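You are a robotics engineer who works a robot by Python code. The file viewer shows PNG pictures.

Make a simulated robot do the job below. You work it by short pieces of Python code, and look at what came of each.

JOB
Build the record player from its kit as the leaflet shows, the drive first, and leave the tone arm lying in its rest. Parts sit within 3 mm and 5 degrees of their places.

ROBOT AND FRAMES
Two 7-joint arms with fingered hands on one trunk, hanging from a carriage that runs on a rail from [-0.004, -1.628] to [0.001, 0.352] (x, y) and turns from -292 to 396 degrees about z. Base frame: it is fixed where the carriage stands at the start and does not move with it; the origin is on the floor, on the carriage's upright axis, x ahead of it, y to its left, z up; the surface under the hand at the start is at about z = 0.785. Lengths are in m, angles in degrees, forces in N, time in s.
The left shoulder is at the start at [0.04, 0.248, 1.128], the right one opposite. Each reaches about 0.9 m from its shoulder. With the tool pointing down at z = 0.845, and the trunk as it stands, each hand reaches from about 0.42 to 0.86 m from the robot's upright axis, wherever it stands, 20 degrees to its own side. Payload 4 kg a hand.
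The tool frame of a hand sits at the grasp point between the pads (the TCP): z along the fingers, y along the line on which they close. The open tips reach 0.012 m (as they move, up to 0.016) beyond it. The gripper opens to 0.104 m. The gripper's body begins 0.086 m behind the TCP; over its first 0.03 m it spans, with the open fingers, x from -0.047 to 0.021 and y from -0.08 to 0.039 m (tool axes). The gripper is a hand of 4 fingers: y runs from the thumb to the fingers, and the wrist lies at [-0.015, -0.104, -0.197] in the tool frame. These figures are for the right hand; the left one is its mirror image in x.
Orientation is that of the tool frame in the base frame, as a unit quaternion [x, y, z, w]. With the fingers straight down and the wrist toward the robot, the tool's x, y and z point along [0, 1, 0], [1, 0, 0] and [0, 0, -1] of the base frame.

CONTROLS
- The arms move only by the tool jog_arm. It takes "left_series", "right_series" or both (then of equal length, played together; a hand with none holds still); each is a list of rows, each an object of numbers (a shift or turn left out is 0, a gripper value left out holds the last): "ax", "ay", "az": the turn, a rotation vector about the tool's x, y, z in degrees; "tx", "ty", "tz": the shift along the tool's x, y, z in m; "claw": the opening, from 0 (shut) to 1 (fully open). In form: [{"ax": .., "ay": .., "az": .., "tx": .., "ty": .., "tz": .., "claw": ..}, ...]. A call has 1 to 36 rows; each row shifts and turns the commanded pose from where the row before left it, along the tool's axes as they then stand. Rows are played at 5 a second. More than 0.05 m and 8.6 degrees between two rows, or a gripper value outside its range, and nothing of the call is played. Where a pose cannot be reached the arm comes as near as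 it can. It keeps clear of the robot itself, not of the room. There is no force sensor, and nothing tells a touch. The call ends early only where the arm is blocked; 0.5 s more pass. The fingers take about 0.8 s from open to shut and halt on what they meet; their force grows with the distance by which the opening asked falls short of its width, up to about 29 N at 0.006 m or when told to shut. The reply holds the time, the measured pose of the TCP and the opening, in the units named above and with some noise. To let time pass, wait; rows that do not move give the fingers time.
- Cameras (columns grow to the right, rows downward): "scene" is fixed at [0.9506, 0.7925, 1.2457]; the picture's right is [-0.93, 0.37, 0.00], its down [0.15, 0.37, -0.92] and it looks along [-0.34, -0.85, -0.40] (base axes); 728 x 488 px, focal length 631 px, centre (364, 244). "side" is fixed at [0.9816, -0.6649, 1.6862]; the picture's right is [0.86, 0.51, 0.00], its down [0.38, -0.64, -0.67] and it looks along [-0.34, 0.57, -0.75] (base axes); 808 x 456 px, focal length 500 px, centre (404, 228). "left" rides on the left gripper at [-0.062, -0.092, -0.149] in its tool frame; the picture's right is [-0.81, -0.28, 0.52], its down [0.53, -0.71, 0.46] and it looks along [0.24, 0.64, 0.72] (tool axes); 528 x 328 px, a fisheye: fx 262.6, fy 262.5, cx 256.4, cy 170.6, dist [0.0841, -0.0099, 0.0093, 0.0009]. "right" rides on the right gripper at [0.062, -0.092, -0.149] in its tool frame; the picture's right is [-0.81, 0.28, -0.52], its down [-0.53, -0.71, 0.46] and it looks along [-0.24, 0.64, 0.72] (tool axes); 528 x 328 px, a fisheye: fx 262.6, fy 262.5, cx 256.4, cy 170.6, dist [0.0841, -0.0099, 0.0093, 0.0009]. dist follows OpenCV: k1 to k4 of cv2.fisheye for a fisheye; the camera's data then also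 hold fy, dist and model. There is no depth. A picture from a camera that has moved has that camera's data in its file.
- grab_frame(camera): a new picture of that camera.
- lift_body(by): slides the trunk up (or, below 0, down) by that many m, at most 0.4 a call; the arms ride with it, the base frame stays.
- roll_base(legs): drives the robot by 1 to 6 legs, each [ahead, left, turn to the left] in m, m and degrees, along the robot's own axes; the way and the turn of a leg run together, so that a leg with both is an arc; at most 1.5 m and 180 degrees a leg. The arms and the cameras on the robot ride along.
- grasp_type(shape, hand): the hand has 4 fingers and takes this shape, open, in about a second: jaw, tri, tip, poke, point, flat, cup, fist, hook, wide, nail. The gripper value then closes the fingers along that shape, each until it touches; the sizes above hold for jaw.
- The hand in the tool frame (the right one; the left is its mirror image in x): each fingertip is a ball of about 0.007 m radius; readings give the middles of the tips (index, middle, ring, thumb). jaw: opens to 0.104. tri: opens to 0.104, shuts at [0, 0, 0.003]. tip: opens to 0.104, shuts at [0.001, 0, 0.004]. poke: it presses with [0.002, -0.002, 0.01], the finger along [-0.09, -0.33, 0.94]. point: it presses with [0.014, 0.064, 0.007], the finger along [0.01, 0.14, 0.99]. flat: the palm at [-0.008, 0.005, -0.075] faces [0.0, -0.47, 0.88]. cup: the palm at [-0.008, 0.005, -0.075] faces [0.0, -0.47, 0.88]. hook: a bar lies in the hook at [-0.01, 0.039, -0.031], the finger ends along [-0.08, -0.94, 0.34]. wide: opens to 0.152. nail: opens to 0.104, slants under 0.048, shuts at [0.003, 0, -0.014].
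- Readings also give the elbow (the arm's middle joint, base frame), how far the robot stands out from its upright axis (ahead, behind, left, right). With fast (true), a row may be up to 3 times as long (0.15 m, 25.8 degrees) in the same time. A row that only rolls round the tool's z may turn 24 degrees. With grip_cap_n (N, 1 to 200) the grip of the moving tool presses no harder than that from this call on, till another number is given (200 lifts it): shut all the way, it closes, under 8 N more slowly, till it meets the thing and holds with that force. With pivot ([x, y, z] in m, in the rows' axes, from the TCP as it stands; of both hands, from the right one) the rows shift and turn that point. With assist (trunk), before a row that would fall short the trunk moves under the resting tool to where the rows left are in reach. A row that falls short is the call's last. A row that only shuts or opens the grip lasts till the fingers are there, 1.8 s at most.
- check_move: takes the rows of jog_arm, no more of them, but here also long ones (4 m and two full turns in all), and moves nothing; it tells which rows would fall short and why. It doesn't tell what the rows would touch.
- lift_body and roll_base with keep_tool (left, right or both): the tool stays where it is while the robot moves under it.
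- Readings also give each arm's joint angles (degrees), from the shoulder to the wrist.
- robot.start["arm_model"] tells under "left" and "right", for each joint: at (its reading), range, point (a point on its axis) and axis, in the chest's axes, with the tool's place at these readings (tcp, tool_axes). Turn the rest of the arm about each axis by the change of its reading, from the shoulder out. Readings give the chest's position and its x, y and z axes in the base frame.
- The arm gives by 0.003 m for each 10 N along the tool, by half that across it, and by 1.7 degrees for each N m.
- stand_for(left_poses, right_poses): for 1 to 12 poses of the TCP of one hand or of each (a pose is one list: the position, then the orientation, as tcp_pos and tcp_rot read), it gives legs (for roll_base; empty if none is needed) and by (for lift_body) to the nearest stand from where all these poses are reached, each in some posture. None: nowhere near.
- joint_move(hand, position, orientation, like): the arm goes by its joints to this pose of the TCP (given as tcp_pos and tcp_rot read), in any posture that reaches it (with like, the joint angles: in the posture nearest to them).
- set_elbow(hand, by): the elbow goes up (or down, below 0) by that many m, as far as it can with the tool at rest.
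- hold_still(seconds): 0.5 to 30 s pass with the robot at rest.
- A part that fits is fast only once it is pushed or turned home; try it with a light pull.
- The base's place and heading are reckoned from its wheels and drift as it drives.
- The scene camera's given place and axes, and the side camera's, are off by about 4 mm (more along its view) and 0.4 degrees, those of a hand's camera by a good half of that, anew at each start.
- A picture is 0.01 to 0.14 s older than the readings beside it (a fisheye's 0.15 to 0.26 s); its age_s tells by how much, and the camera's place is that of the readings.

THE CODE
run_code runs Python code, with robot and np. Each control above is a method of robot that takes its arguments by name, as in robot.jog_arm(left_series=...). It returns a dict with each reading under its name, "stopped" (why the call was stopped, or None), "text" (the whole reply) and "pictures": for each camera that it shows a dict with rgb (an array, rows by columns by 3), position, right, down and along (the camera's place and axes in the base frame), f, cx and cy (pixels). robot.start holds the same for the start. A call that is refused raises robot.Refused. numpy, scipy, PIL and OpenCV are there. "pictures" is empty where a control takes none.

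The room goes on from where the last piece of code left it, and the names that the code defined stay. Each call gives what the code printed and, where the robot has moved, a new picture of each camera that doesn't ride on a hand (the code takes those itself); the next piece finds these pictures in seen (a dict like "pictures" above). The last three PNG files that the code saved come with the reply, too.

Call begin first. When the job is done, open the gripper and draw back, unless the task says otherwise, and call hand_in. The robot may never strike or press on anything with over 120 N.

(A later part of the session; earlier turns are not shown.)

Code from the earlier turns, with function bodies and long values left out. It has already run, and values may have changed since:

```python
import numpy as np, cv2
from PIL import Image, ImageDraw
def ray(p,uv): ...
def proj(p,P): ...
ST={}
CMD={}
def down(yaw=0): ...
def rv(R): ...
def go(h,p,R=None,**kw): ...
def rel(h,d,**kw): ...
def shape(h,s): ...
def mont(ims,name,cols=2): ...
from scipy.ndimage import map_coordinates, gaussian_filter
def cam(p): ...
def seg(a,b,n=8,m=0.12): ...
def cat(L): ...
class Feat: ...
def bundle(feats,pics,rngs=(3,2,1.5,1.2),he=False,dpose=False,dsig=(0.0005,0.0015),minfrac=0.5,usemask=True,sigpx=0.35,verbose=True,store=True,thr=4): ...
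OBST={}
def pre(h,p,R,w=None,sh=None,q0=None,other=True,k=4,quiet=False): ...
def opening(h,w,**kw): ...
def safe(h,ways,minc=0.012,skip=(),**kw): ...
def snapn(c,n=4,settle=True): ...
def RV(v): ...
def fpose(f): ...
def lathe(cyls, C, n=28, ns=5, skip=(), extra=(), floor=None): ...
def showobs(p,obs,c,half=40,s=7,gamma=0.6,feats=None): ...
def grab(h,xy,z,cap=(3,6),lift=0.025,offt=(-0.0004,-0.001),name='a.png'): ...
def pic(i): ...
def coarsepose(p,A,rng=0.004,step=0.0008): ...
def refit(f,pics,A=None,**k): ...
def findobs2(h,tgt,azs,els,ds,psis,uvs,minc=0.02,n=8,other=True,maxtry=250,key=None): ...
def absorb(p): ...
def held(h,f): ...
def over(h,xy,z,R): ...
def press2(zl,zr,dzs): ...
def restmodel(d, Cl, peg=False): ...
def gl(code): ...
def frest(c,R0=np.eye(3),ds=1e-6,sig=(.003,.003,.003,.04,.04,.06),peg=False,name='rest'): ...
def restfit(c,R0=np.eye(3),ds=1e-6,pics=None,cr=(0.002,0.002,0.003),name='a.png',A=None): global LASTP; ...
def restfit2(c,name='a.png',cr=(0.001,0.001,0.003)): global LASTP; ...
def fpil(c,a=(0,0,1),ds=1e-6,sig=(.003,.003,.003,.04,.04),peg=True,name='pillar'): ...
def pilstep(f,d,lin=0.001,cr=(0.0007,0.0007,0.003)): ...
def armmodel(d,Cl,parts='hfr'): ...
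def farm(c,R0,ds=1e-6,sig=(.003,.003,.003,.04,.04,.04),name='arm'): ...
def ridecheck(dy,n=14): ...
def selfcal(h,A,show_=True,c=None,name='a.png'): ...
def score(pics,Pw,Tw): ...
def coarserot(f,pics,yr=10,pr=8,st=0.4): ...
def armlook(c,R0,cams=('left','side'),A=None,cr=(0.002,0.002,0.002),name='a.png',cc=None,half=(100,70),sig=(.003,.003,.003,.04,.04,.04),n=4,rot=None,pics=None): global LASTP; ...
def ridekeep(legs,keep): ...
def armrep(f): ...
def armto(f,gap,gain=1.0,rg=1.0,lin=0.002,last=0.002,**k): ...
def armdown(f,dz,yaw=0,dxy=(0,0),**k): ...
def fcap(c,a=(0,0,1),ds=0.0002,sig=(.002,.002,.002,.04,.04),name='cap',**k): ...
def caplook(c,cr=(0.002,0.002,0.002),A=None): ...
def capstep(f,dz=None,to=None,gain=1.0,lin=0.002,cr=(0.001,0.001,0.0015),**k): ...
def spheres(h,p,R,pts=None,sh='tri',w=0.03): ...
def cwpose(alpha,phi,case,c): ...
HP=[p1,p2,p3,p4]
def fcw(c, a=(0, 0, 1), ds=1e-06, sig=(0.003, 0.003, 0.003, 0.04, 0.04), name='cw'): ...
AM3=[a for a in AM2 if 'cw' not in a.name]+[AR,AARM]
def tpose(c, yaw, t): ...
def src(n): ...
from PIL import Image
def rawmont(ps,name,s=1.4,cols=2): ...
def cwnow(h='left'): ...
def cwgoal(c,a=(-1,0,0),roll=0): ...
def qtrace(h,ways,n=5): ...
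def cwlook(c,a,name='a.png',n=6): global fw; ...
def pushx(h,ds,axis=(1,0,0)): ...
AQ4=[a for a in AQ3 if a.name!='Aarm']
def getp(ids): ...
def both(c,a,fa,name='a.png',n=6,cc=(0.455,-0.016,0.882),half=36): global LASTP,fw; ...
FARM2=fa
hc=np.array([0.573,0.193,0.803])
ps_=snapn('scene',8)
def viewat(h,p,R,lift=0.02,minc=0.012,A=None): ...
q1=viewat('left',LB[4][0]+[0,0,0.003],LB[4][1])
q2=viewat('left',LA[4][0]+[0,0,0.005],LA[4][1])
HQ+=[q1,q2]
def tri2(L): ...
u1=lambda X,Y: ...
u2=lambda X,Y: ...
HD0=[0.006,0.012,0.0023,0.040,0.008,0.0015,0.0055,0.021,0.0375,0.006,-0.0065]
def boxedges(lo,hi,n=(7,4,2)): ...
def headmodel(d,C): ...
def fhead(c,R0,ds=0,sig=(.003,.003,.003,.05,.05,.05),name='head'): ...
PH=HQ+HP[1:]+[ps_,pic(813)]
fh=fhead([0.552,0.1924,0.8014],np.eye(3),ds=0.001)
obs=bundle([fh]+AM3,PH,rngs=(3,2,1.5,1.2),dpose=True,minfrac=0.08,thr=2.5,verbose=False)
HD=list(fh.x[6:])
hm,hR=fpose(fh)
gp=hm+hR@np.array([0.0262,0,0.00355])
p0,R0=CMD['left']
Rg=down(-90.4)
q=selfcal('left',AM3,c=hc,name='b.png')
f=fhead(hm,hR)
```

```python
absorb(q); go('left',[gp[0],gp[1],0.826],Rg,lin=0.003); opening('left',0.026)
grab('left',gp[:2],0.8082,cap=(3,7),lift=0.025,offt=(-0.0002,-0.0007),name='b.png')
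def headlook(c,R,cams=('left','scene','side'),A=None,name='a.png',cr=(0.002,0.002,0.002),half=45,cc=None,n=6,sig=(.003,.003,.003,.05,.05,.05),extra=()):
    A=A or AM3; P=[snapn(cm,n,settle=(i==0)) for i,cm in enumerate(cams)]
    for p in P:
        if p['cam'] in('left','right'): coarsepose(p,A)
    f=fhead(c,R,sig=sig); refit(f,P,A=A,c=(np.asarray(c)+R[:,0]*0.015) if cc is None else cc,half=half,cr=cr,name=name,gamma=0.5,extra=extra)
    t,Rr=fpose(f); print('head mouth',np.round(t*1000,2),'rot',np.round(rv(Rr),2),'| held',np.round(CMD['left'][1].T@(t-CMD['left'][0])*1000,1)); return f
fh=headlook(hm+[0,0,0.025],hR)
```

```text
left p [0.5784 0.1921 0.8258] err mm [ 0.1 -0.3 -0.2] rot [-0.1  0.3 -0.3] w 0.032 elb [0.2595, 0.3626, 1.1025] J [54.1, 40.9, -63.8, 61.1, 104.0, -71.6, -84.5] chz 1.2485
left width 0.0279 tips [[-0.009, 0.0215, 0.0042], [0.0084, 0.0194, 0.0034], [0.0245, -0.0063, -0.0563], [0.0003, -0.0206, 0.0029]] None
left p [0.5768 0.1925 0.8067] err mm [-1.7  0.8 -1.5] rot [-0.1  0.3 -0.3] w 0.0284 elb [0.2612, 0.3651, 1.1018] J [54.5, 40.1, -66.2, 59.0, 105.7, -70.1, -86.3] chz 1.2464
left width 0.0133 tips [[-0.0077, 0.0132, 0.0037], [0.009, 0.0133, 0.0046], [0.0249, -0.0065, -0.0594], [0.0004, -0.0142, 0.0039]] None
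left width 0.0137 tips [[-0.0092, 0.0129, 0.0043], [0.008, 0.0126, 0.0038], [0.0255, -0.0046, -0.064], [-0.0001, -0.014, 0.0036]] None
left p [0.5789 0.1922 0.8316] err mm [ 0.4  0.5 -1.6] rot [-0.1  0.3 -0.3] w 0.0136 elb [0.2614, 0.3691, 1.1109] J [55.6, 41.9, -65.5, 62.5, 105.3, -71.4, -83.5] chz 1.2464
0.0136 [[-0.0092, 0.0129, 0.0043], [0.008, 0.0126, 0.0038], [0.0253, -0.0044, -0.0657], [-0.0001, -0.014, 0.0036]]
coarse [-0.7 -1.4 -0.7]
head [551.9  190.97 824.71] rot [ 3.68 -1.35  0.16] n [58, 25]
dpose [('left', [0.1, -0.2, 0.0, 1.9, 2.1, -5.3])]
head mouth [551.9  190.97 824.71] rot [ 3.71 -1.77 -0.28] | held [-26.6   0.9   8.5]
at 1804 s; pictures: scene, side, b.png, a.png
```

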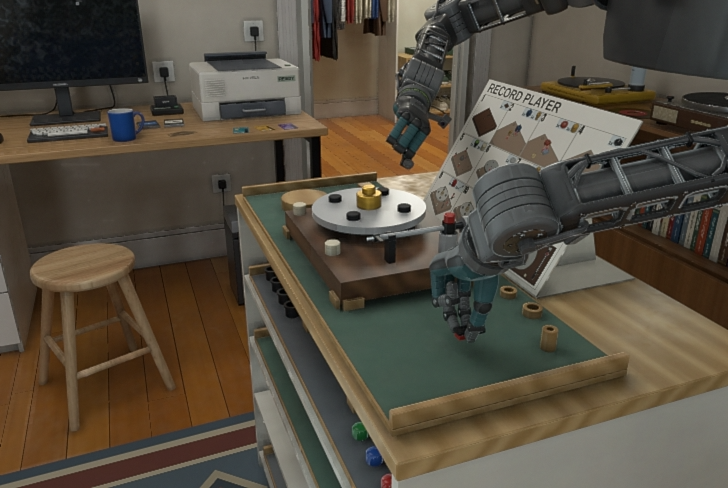

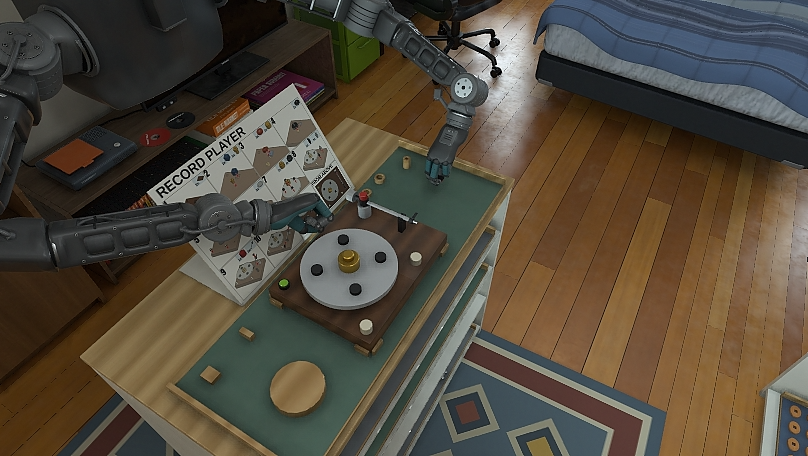

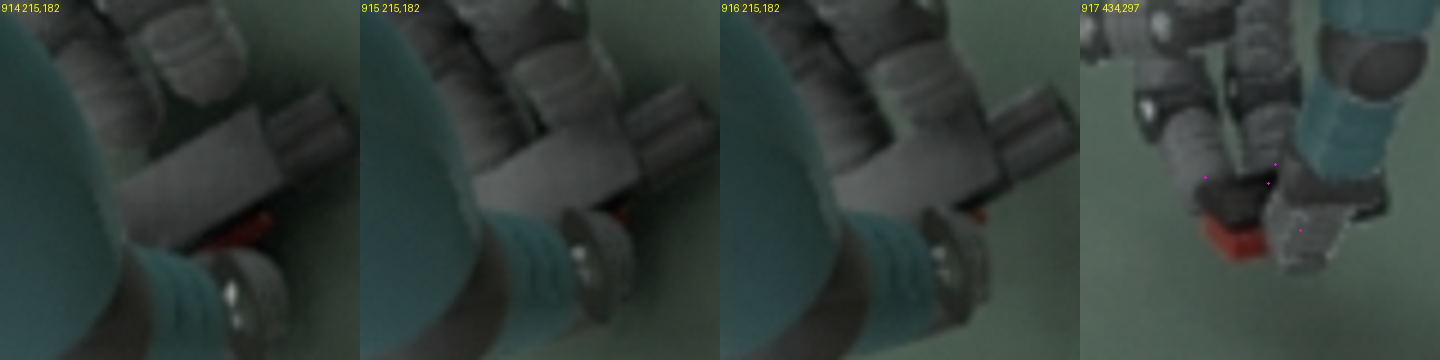

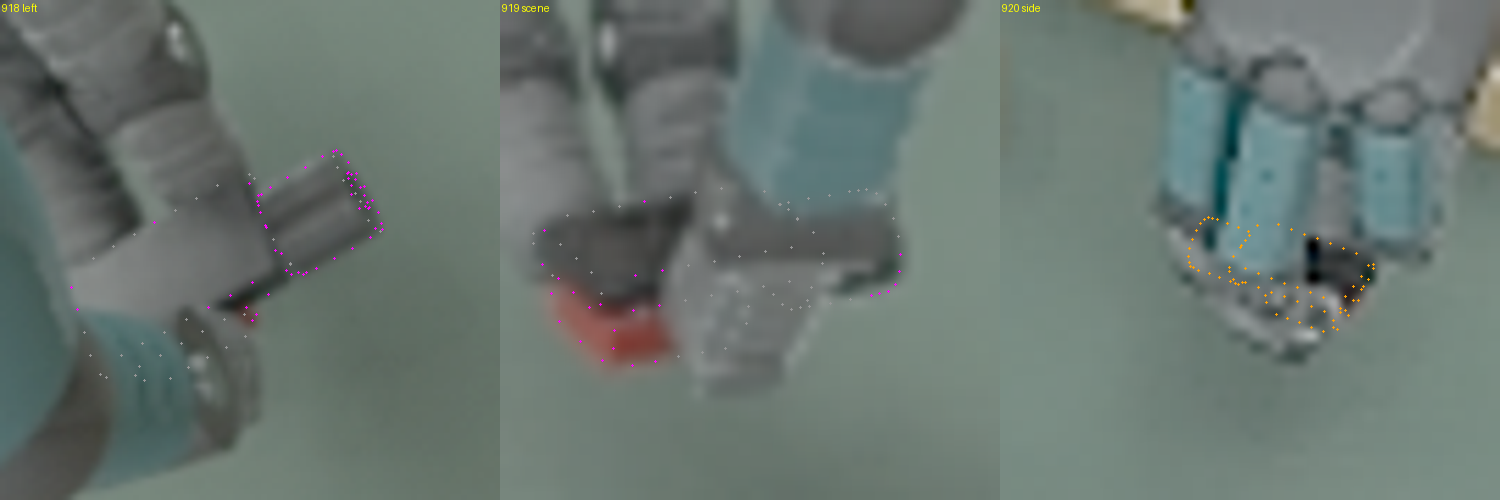

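```python
HL=CMD['left'][1].T@(fpose(fh)[0]-CMD['left'][0]); HRl=CMD['left'][1].T@hR
def headnow(): return CMD['left'][0]+CMD['left'][1]@HL, CMD['left'][1]@HRl
OBST.pop('head'); OBST.pop('head2')
Rh_=down(-90); ph_=np.array([0.647,-0.016,0.882])-Rh_@HL
W=[(CMD['left'][0]+[0.01,0,0.07],None),(ph_+[0,0.06,0.025],Rh_),(ph_+[0,0,0.025],None),(ph_,None)]
safe('left',W,minc=0.012,lin=0.015)
pre('left',ph_+[-0.026,0,0],Rh_,k=6)
tg=np.array([0.633,-0.016,0.882])
L=findobs2('right',tg,[-135,-125,-115,-105],[12,16,22,28],[0.18,0.21,0.24],[-70,-60,-50,-40,-30],[(200,90),(260,80),(130,110)],minc=0.02,n=12,maxtry=500)
```

```text
path left ikerr 0.0000 [ 72.   4. -68.  24. 101. -72. -81.] tube14 32, mat 38, lift 39, plinth 40
left p [ 0.6719 -0.0154  0.8888] err mm [-1.7 -0.3 -1.7] rot [ 0.2  0.3 -0.2] w 0.0136 elb [0.3498, 0.1646, 1.1562] J [71.5, 3.1, -67.1, 22.1, 100.0, -72.7, -81.7] chz 1.2483
pre left [ 67.  14. -68.  44.  98. -70. -71.] err 0.0000 0.0 | tube14 9, lift 14, tube13 19, rest 30, tube12 31, plinth 40
168
0 (-125, 12, 0.24, (200, 90), -60) [ 0.6615 -0.1273  0.9309] [ 45.  37. -66.  92.  18. -12. -19.] padK2 24, clampA 29, platter 32
1 (-125, 12, 0.24, (200, 90), -70) [ 0.6576 -0.1209  0.9452] [ 43.  36. -64.  94.  10. -13. -24.] padK2 24, platter 31, clampA 36
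2 (-105, 12, 0.24, (260, 80), -60) [ 0.7021 -0.1173  0.9078] [  48.   27.  -58.   72.   93.  -29. -115.] other 22, clampA 28, platter 28
3 (-125, 12, 0.24, (260, 80), -70) [ 0.6628 -0.1304  0.9235] [ 52.  36. -75.  94.   5. -25. -20.] padK0 25, padK2 25, clampA 26
4 (-115, 16, 0.24, (200, 90), -40) [ 0.6835 -0.1278  0.9055] [ 48.  31. -61.  77.  91. -23. -78.] clampA 31, other 34, platter 35
5 (-115, 16, 0.24, (200, 90), -50) [ 0.684  -0.1232  0.921 ] [ 50.  33. -64.  80.  90. -19. -83.] clampA 31, other 32, padK2 39
6 (-125, 16, 0.24, (200, 90), -40) [ 0.6633 -0.1349  0.9055] [ 56.  38. -77.  87.  38. -14. -11.] clampA 21, padK0 27, platter 34
7 (-125, 16, 0.24, (200, 90), -50) [ 0.6646 -0.1304  0.921 ] [ 54.  38. -74.  90.  29. -15. -14.] clampA 29, padK0 37, other 38
8 (-125, 16, 0.24, (200, 90), -60) [ 0.6636 -0.1244  0.936 ] [ 52.  37. -72.  92.  21. -16. -17.] other 37, clampA 38, padK2 40
9 (-135, 16, 0.24, (200, 90), -60) [ 0.6443 -0.1281  0.936 ] [ 43.  35. -65.  99.   2. -30.  -3.] clampA 29, leaf 34, other 44
10 (-105, 16, 0.24, (260, 80), -50) [ 0.7015 -0.1197  0.8977] [  53.   26.  -62.   69.   91.  -34. -102.] other 22, platter 26, padK0 34
11 (-125, 16, 0.24, (200, 90), -70) [ 0.6602 -0.1171  0.9501] [ 50.  37. -71.  95.  13. -17. -21.] other 33, padK2 40, clampA 41
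at 1809 s; pictures: scene, side
```

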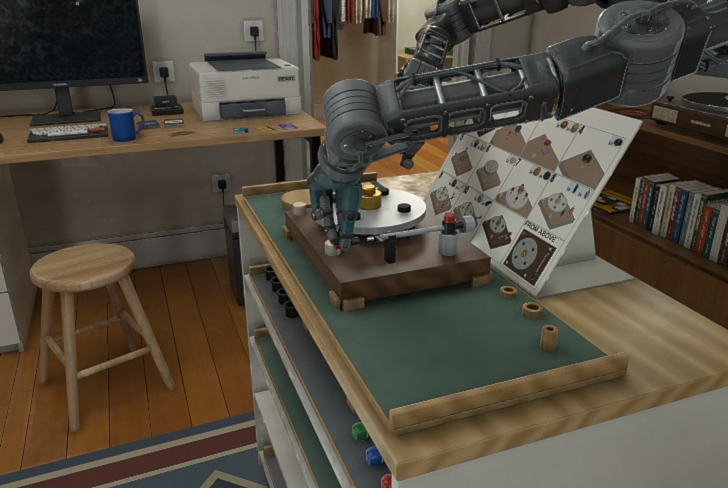

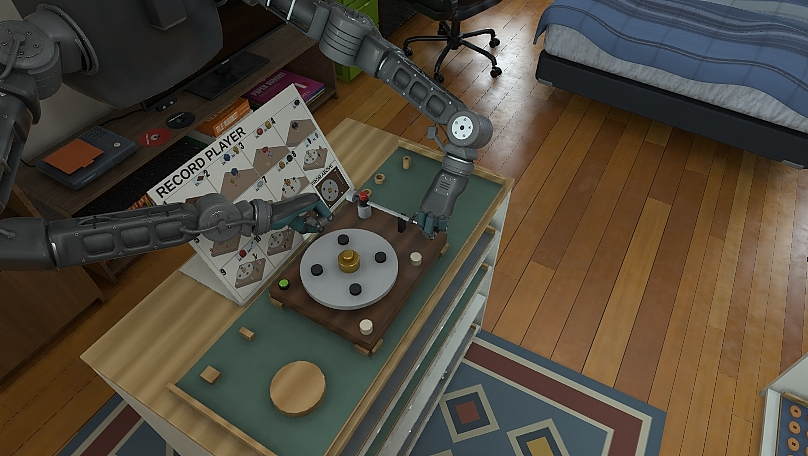

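```python
p1,R1=L[8]; p0=CMD['right'][0]
W=[(p0+[0.02,0.01,0.015],None),(p1+[0,0,0.012],R1),(p1,R1)]
safe('right',W,minc=0.018,lin=0.015,ang=4)
P=[snapn(cm,6,settle=(i==0)) for i,cm in enumerate(('left','right','scene','side'))]
rawmont(P[:2],'b.png',1.6)
for p in P[:2]: coarsepose(p,AQ4)
fa=armlook(*fpose(FARM2),A=AQ4,pics=P,name=None)
c0,R0=headnow(); fh=fhead(c0,R0); refit(fh,P,A=AQ4,c=np.array([0.645,-0.016,0.882]),half=45,cr=(0.003,0.003,0.003),gamma=0.5,extra=[fa])
```

```text
path right ikerr 0.0000 [ 52.  37. -72.  92.  21. -16. -17.] other 37, clampA 38, padK2 40, padK0 47
right p [ 0.6589 -0.1226  0.9385] err mm [-4.7  1.8  2.5] rot [ 0.4 -0.   0.7] w 0.0001 elb [0.2616, -0.5017, 1.0839] J [51.8, 38.0, -72.6, 93.2, 20.9, -15.9, -17.2] chz 1.2483
arm [493.7  -15.42 882.17] yaw 0.06 pitch(up) 0.02 roll -0.79 [148, 69, 151, 76] [('left', [-1.2, 0.1, -1.5]), ('right', [-4.7, 1.4, 3.1])]
coarse [-1.4  0.7 -0.7]
head [645.94 -15.45 881.67] rot [-1.23 -0.12 -0.63] n [63, 58, 38]
dpose [('left', [-1.1, -0.0, -1.0, 9.3, 3.6, -2.1]), ('right', [-4.7, 1.4, 3.2, 1.7, 1.6, 0.5])]
at 1812 s; pictures: scene, side, b.png, a.png
```

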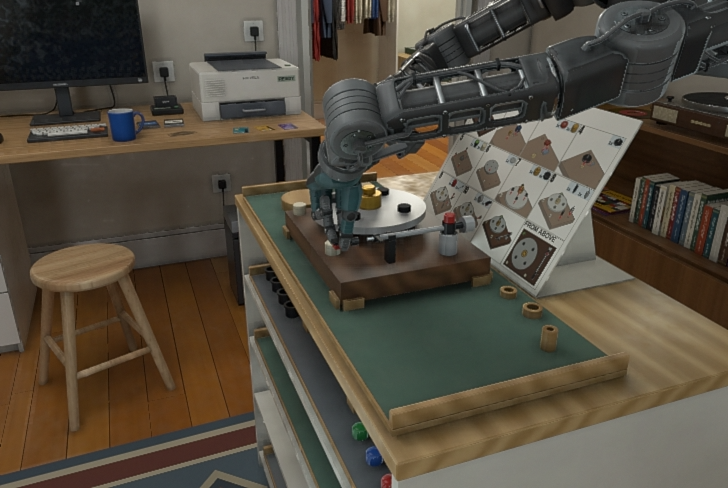

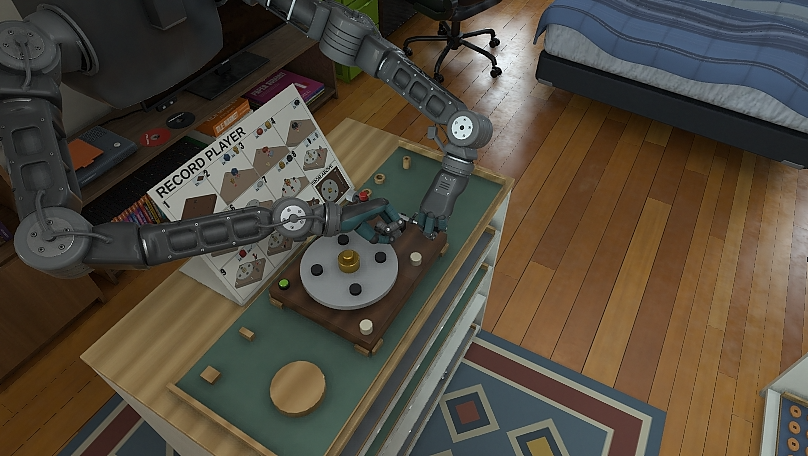

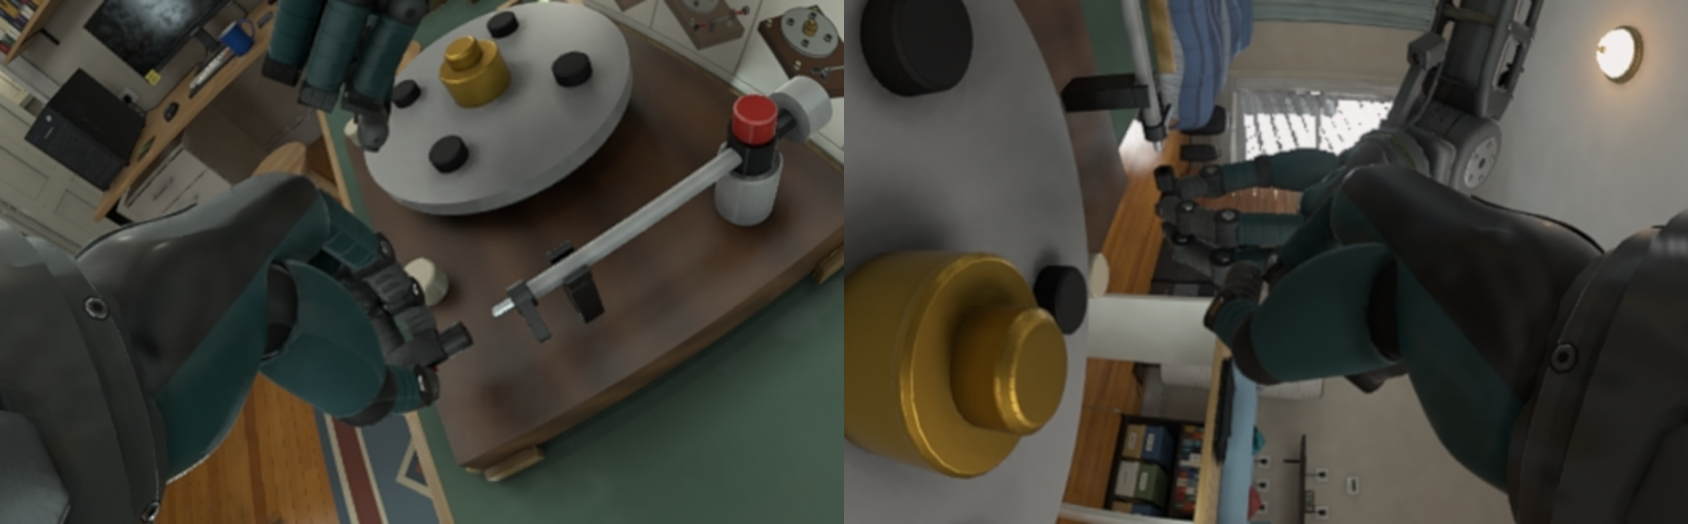

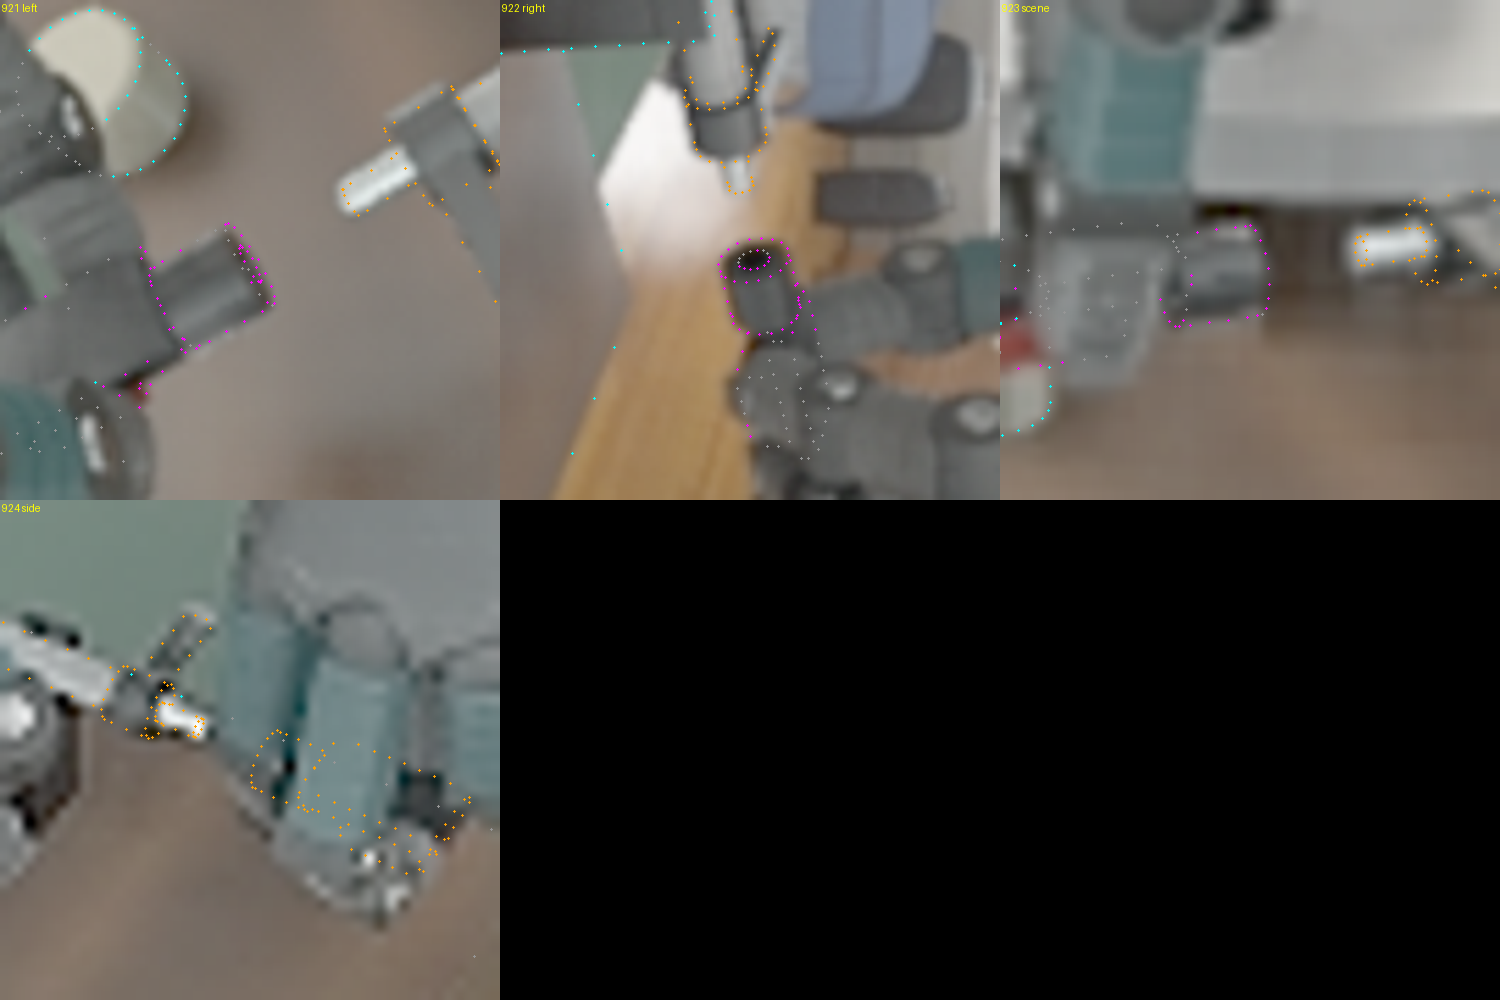

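```python
HOV=(CMD['left'][0].copy(),CMD['left'][1].copy())
t,R=fpose(fh); HL=CMD['left'][1].T@(t-CMD['left'][0]); HRl=CMD['left'][1].T@R; print(HL*1000)
W=[(HOV[0]+[0,0.02,0.025],None),([0.668,0.03,0.915],down(-24))]
safe('left',W,minc=0.012,lin=0.015,ang=6)
c0,R0=headnow()
fh2=headlook(c0,R0,cams=('left','right','scene'),A=AQ4,half=30,n=8,cr=(0.003,0.003,0.003))
print('in hand rot',np.round(rv((down(-90)@CMD['left'][1].T@fpose(fh2)[1])),2))
```

```text
[-27.6691   0.3804   8.824 ]
path left ikerr 0.0000 [ 65.  30. -73.  78.  53. -54.  26.] tube14 32, lift 36, other 39, tube13 43
left p [0.6686 0.0291 0.9139] err mm [ 0.6 -0.9 -1.1] rot [ 0.1 -0.1 -0.3] w 0.0128 elb [0.3125, 0.3166, 1.1463] J [68.9, 31.2, -79.6, 78.3, 56.0, -51.8, 28.0] chz 1.2475
coarse [-1.4  0.7  0. ]
head [655.98   5.31 906.38] rot [2.9  1.97 0.98] n [62, 57, 33]
dpose [('left', [-1.4, -0.2, -0.6, -1.0, -0.2, -1.6]), ('right', [-4.3, 1.7, 3.2, 0.2, 1.3, 1.4])]
head mouth [655.98   5.31 906.38] rot [ 2.96 -1.1  66.27] | held [-27.4  -0.9   8.6]
in hand rot [ 1.78 -2.4   0.29]
at 1816 s; pictures: scene, side, a.png
```

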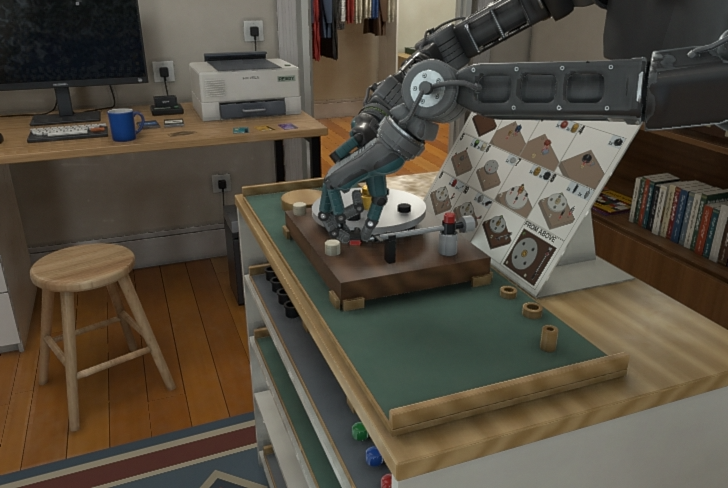

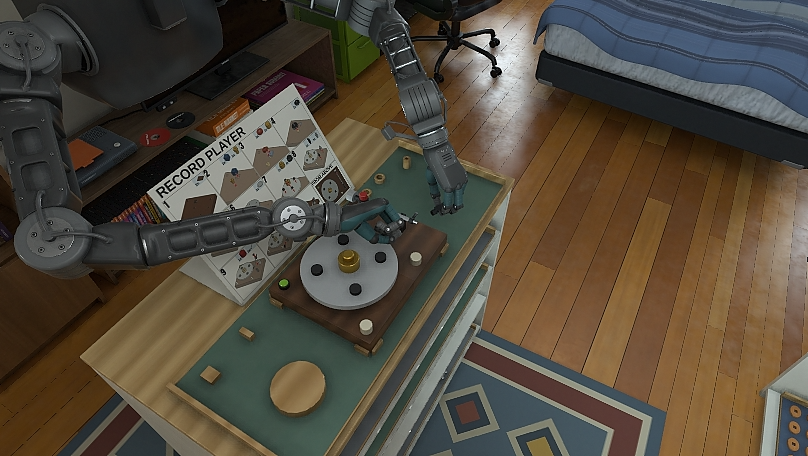

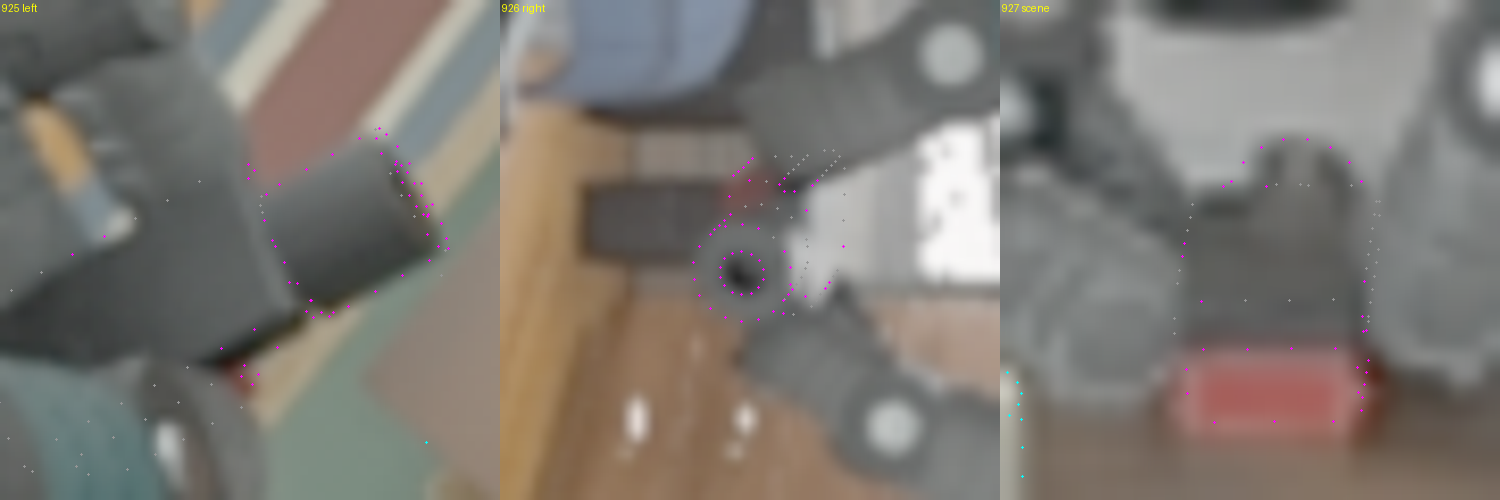

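```python
W=[(HOV[0]+[0,0.02,0.025],HOV[1]),(HOV[0],None)]
safe('left',W,minc=0.012,lin=0.015,ang=6)
rel('left',[-0.010,0.0002,0.0004],lin=0.003)
def both2(fa,name='a.png',n=6,half=30,c=None,R=None,cr=(0.0015,0.0015,0.0015),cc=(0.633,-0.016,0.882),cams=('left','right','scene')):
    global fh,LASTP
    P=[snapn(cm,n,settle=(i==0)) for i,cm in enumerate(cams)]; LASTP=P
    for p in P[:2]: coarsepose(p,AQ4)
    f=armlook(*fpose(fa),A=AQ4,pics=P,name=None,cr=(0.001,0.001,0.001))
    c0,R0=headnow(); fh=fhead(c0 if c is None else c,np.eye(3) if R is None else R,sig=(.003,.003,.003,.02,.02,.02)); t,Ra=fpose(f)
    refit(fh,P,A=AQ4,c=np.array(cc),half=half,cr=cr,gamma=0.5,extra=[f],name=name)
    print('pin tip',np.round((t+Ra[:,0]*0.1372)*1000,2),'mouth',np.round(fh.x[:3]*1000,2),'held',np.round(held('left',fh)*1000,1),ST['left_fingertips'],ST['left_width'])
    return f
fa=both2(fa)
```

```text
path left ikerr 0.0000 [ 71.   4. -66.  23.  99. -73. -81.] tube14 32, lift 36, other 37, plinth 40
left p [ 0.6728 -0.0156  0.8901] err mm [-0.8 -0.5 -0.4] rot [ 0.1  0.5 -0.2] w 0.0128 elb [0.35, 0.1612, 1.1597] J [71.7, 2.8, -67.3, 21.2, 100.6, -72.8, -82.3] chz 1.249
left p [ 0.6626 -0.0149  0.8889] err mm [-1. -0. -2.] rot [ 0.2  0.5 -0.2] w 0.0115 elb [0.3469, 0.1916, 1.146] J [69.4, 8.4, -67.9, 32.9, 99.5, -71.4, -76.5] chz 1.249
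Traceback (most recent call last):
  File "code346", line 13, in <module>
    fa=both2(fa)
  File "code346", line 8, in both2
    f=armlook(*fpose(fa),A=AQ4,pics=P,name=None,cr=(0.001,0.001,0.001))
  File "code279", line 25, in armlook
    bundle(A,P,rngs=(3,2,1.5),dpose=True,minfrac=0.1,thr=2.5,verbose=False)
    ~~~~~~^^^^^^^^^^^^^^^^^^^^^^^^^^^^^^^^^^^^^^^^^^^^^^^^^^^^^^^^^^^^^^^^^
IndexError: boolean index did not match indexed array along axis 0; size of axis is 72 but size of corresponding boolean axis is 48
at 1821 s; pictures: scene, side
```

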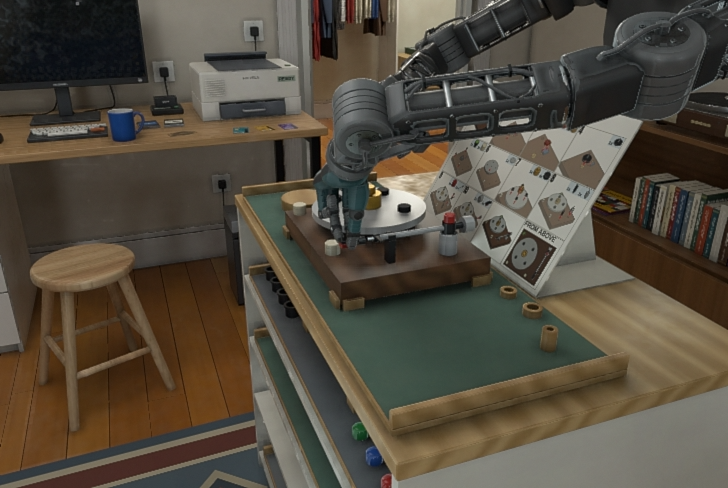

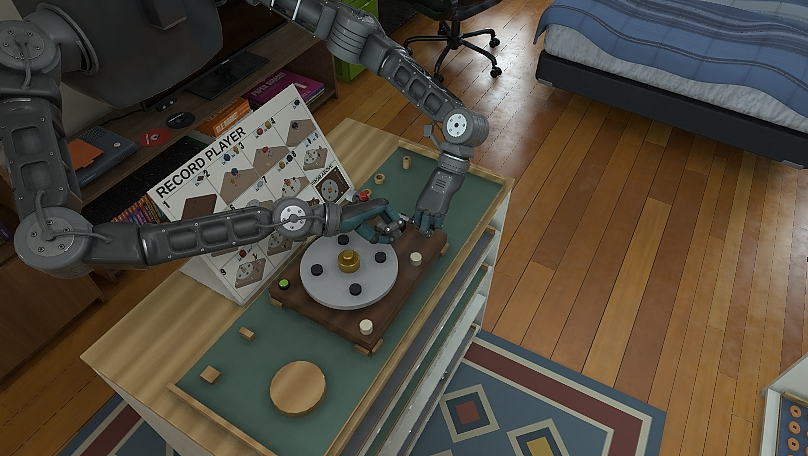

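```python
AQ4_full=list(AQ4)
def stable(a):
    # freeze the visible set per camera position (rounded), so its size cannot change inside a fit
    fn0=a.fn; st={}
    def fn(x,C):
        for k,v in st.items():
            if np.linalg.norm(np.array(k)-C)<0.008: return fn0(x,np.array(k))
        st[tuple(C)]=1; return fn0(x,C)
    a.fn=fn; return a
for a in AQ4:
    if a.name=='Arest': stable(a)
fa=both2(fa)
```

```text
arm [493.44 -15.6  882.11] yaw 0.07 pitch(up) 0.07 roll -0.39 [144, 70, 156] [('left', [-1.2, 0.3, -0.5]), ('right', [-4.6, 1.5, 3.1])]
coarse [0.7 0.7 0. ]
head [636.58 -14.51 882.76] rot [ 0.19  1.15 -1.16] n [65, 55, 31]
dpose [('left', [-1.2, 0.2, -0.3, 4.0, 3.7, -2.7]), ('right', [-4.7, 1.3, 3.4, 1.4, 1.9, 0.2])]
pin tip [630.64 -15.43 882.28] mouth [636.58 -14.51 882.76] held [-27.   -0.4   8.1] [[-0.0082, 0.0123, 0.0044], [0.0092, 0.0129, 0.0043], [0.0253, -0.0044, -0.0657], [0.0003, -0.0144, 0.0027]] 0.0104
at 1822 s; pictures: scene, side, a.png
```

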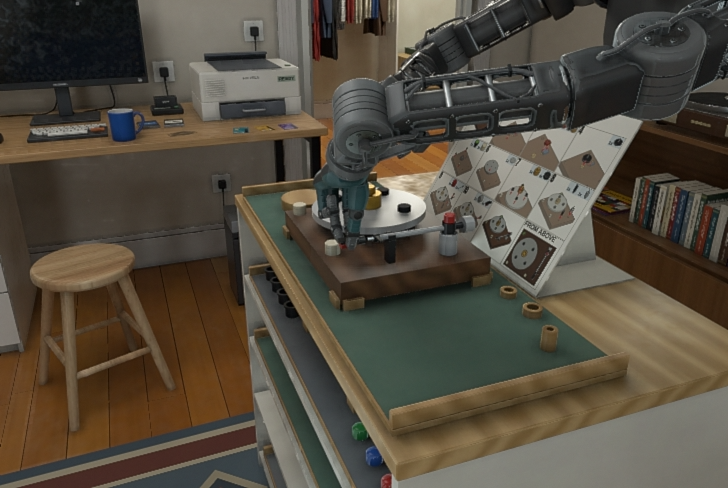

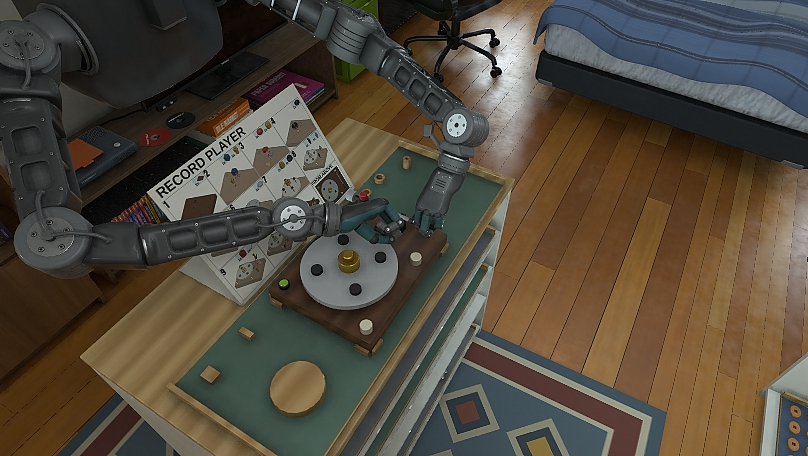

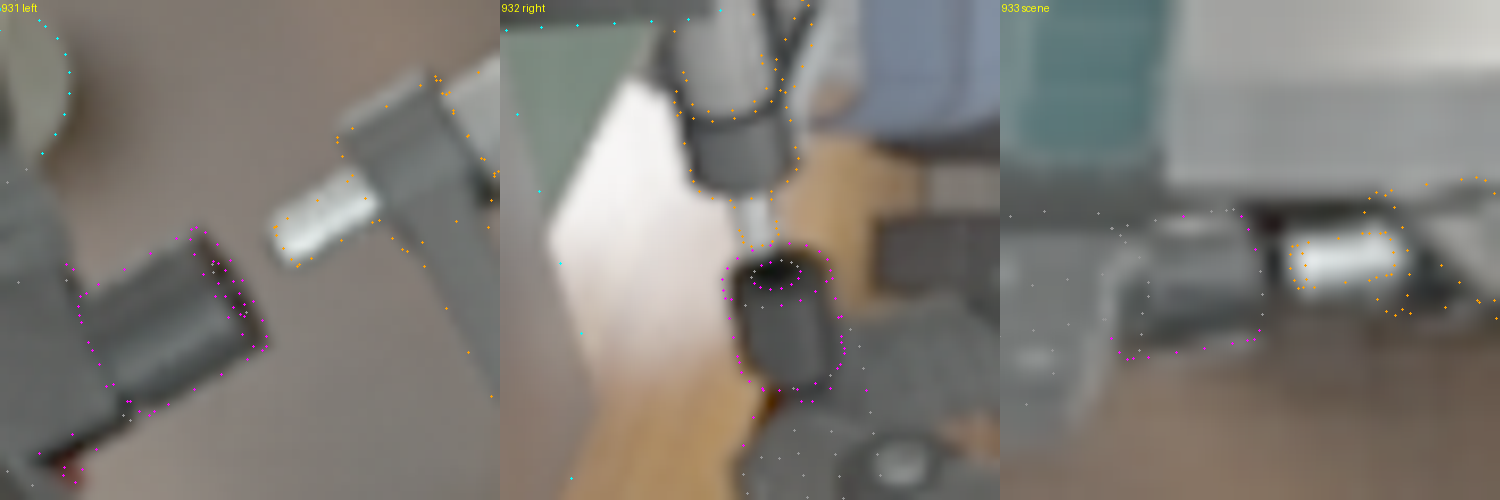

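```python
def fpinend(c,ds=0.0005):
    M=np.array([[0,0,1],[1,0,0],[0,1,0.]])
    def fn(x,C):
        Pl,Tl=lathe([(x[3],-x[4],0),(x[5],-x[4]-x[6],-x[4]),(0.004,-0.03,-x[4]-x[6])],M.T@(C-x[:3]),n=18,ns=7,skip=[(2,0),(2,1)])
        return x[:3]+Pl@M.T,Tl@M.T
    return Feat('pinend',np.r_[c,0.0023,0.009,0.0058,0.0097],fn,sig=[.002,.002,.002]+[ds]*4)
t,Ra=fpose(fa); fp=fpinend(t+Ra[:,0]*0.1377)
obs=bundle([fp]+AQ4,LASTP,rngs=(2,1.5,1.2),dpose=True,minfrac=0.06,thr=2.5,verbose=False); print(np.round(fp.x*1000,2))
mont([showobs(p,obs,np.array([0.627,-0.016,0.882]),(22 if p['cam']!='scene' else 12),(11 if p['cam']!='scene' else 20),gamma=0.5,feats=[fp]) for p in LASTP],'b.png',3)
```

```text
[630.78 -15.73 882.08   2.19   8.91   5.67   9.44]
at 1822 s; pictures: b.png
```

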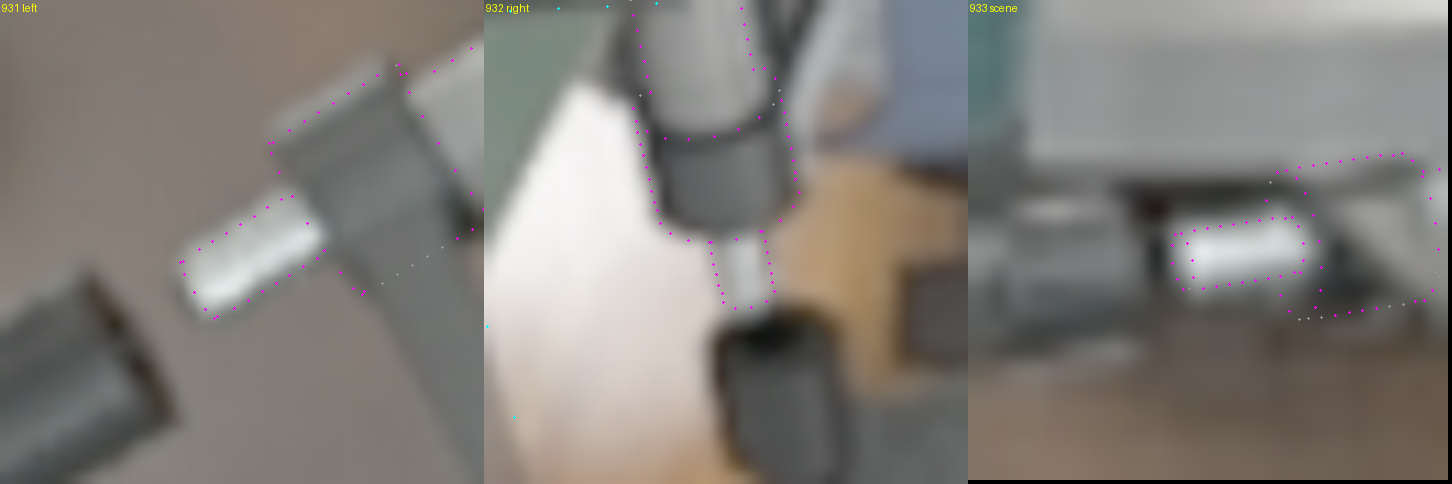

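```python
HL=held('left',fh)
rel('left',[-0.001,-0.0014,-0.00055],lin=0.001,quiet=True); rel('left',[-0.003,0,0],lin=0.001)
fa=both2(fa,half=22)
```

```text
left p [ 0.6592 -0.0168  0.8898] err mm [-0.4 -0.5 -0.5] rot [ 0.1  0.5 -0.2] w 0.0104 elb [0.3447, 0.198, 1.1424] J [68.8, 9.4, -68.0, 35.2, 99.2, -71.0, -75.3] chz 1.249
arm [493.41 -15.68 882.03] yaw 0.03 pitch(up) 0.16 roll -0.27 [151, 70, 160] [('left', [-0.8, -0.1, -0.4]), ('right', [-4.5, 1.6, 3.1])]
coarse [-0.7 -0.7  0. ]
head [632.38 -16.83 882.01] rot [-0.25  0.74 -0.68] n [56, 51, 31]
dpose [('left', [-0.8, -0.4, 0.1, 4.8, 1.0, -3.9]), ('right', [-4.5, 1.6, 3.2, 1.3, 0.8, 1.0])]
pin tip [630.61 -15.6  882.41] mouth [632.38 -16.83 882.01] held [-27.2   0.6   8.3] [[-0.0082, 0.0123, 0.0044], [0.0092, 0.0129, 0.0043], [0.0253, -0.0044, -0.0657], [0.0003, -0.0144, 0.0027]] 0.0104
at 1824 s; pictures: scene, side, a.png
```

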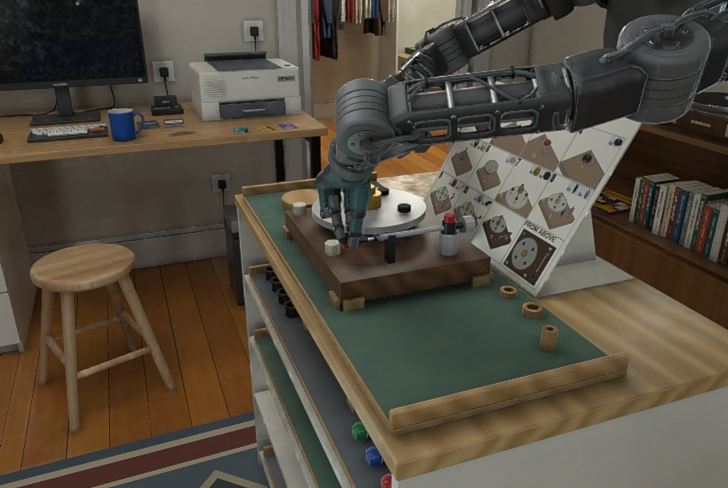

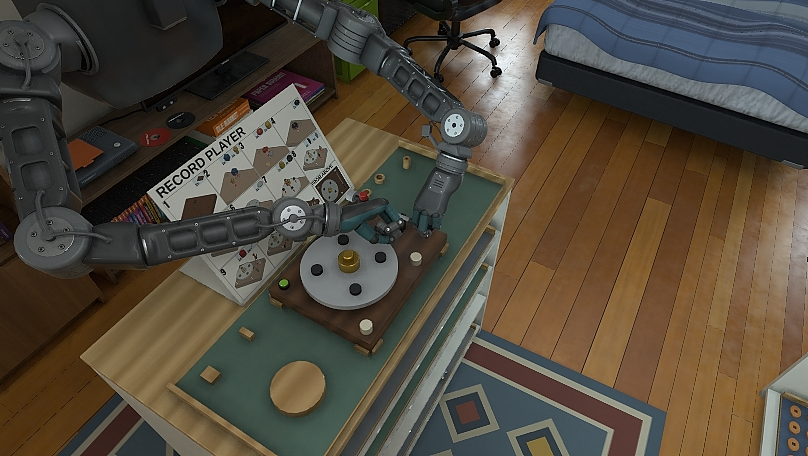

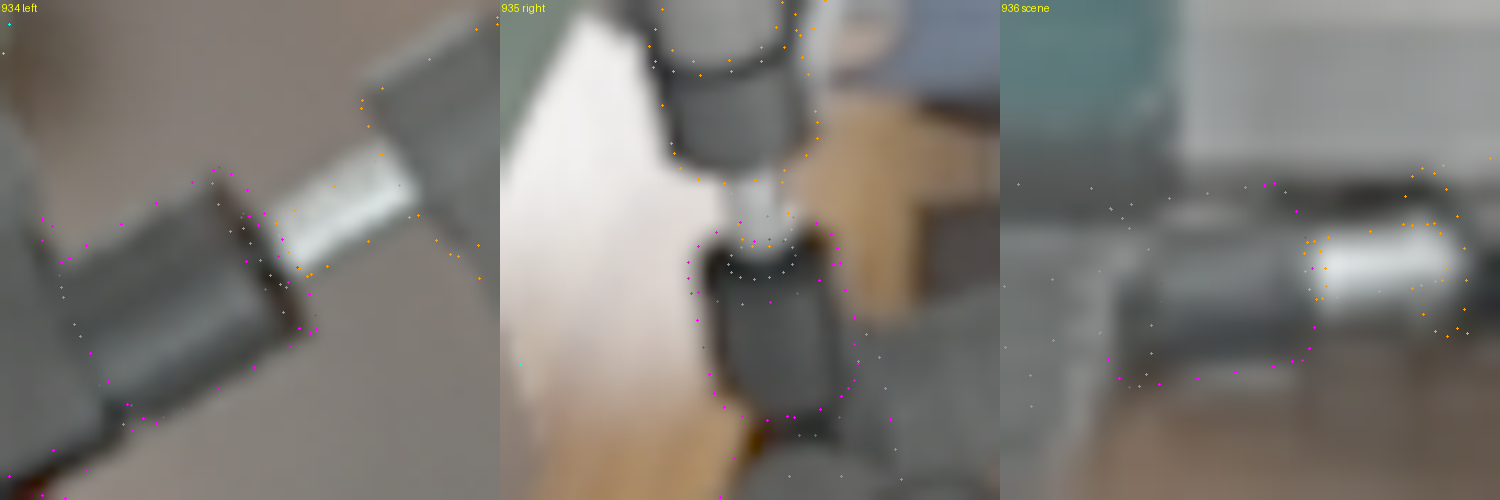

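```python
def axview(p,O=np.array([0.632,-0.0159,0.8822]),hx=0.02,hy=0.011,res=0.00008,gamma=0.6):
    q=cam(p); d=q['position']-O; d[0]=0; d/=np.linalg.norm(d); e=np.cross([1,0,0],d); 
    if e[2]<0: e=-e
    xs=np.arange(-hx,hx,res); ys=np.arange(hy,-hy,-res); G=O+xs[None,:,None]*np.array([1,0,0])+ys[:,None,None]*e
    uv=proj(q,G); im=np.stack([map_coordinates(p['rgb'][...,k].astype(float),[uv[...,1],uv[...,0]],order=3,mode='nearest') for k in range(3)],-1)
    I=Image.fromarray((255*(np.clip(im,0,255)/255)**gamma).astype(np.uint8)); dr=ImageDraw.Draw(I)
    for y in(-0.006,-0.0025,0,0.0025,0.006):
        Y=(hy-y)/res
        for X in range(0,I.width,14): dr.point([X,Y],fill=(255,255,0)); dr.point([X+1,Y],fill=(255,255,0))
    dr.text((2,2),'%s up=%s'%(p['cam'],np.round(e,2)),fill=(255,255,0))
    return I,im,xs+O[0],ys,e
V_=[axview(p) for p in LASTP]
mont([v[0].resize((v[0].width*2,v[0].height*2),Image.BICUBIC) for v in V_],'a.png',2)
import matplotlib; matplotlib.use('Agg')
```

```text
Traceback (most recent call last):
  File "code350", line 14, in <module>
    import matplotlib; matplotlib.use('Agg')
    ^^^^^^^^^^^^^^^^^
ModuleNotFoundError: No module named 'matplotlib'
at 1824 s; pictures: a.png
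```

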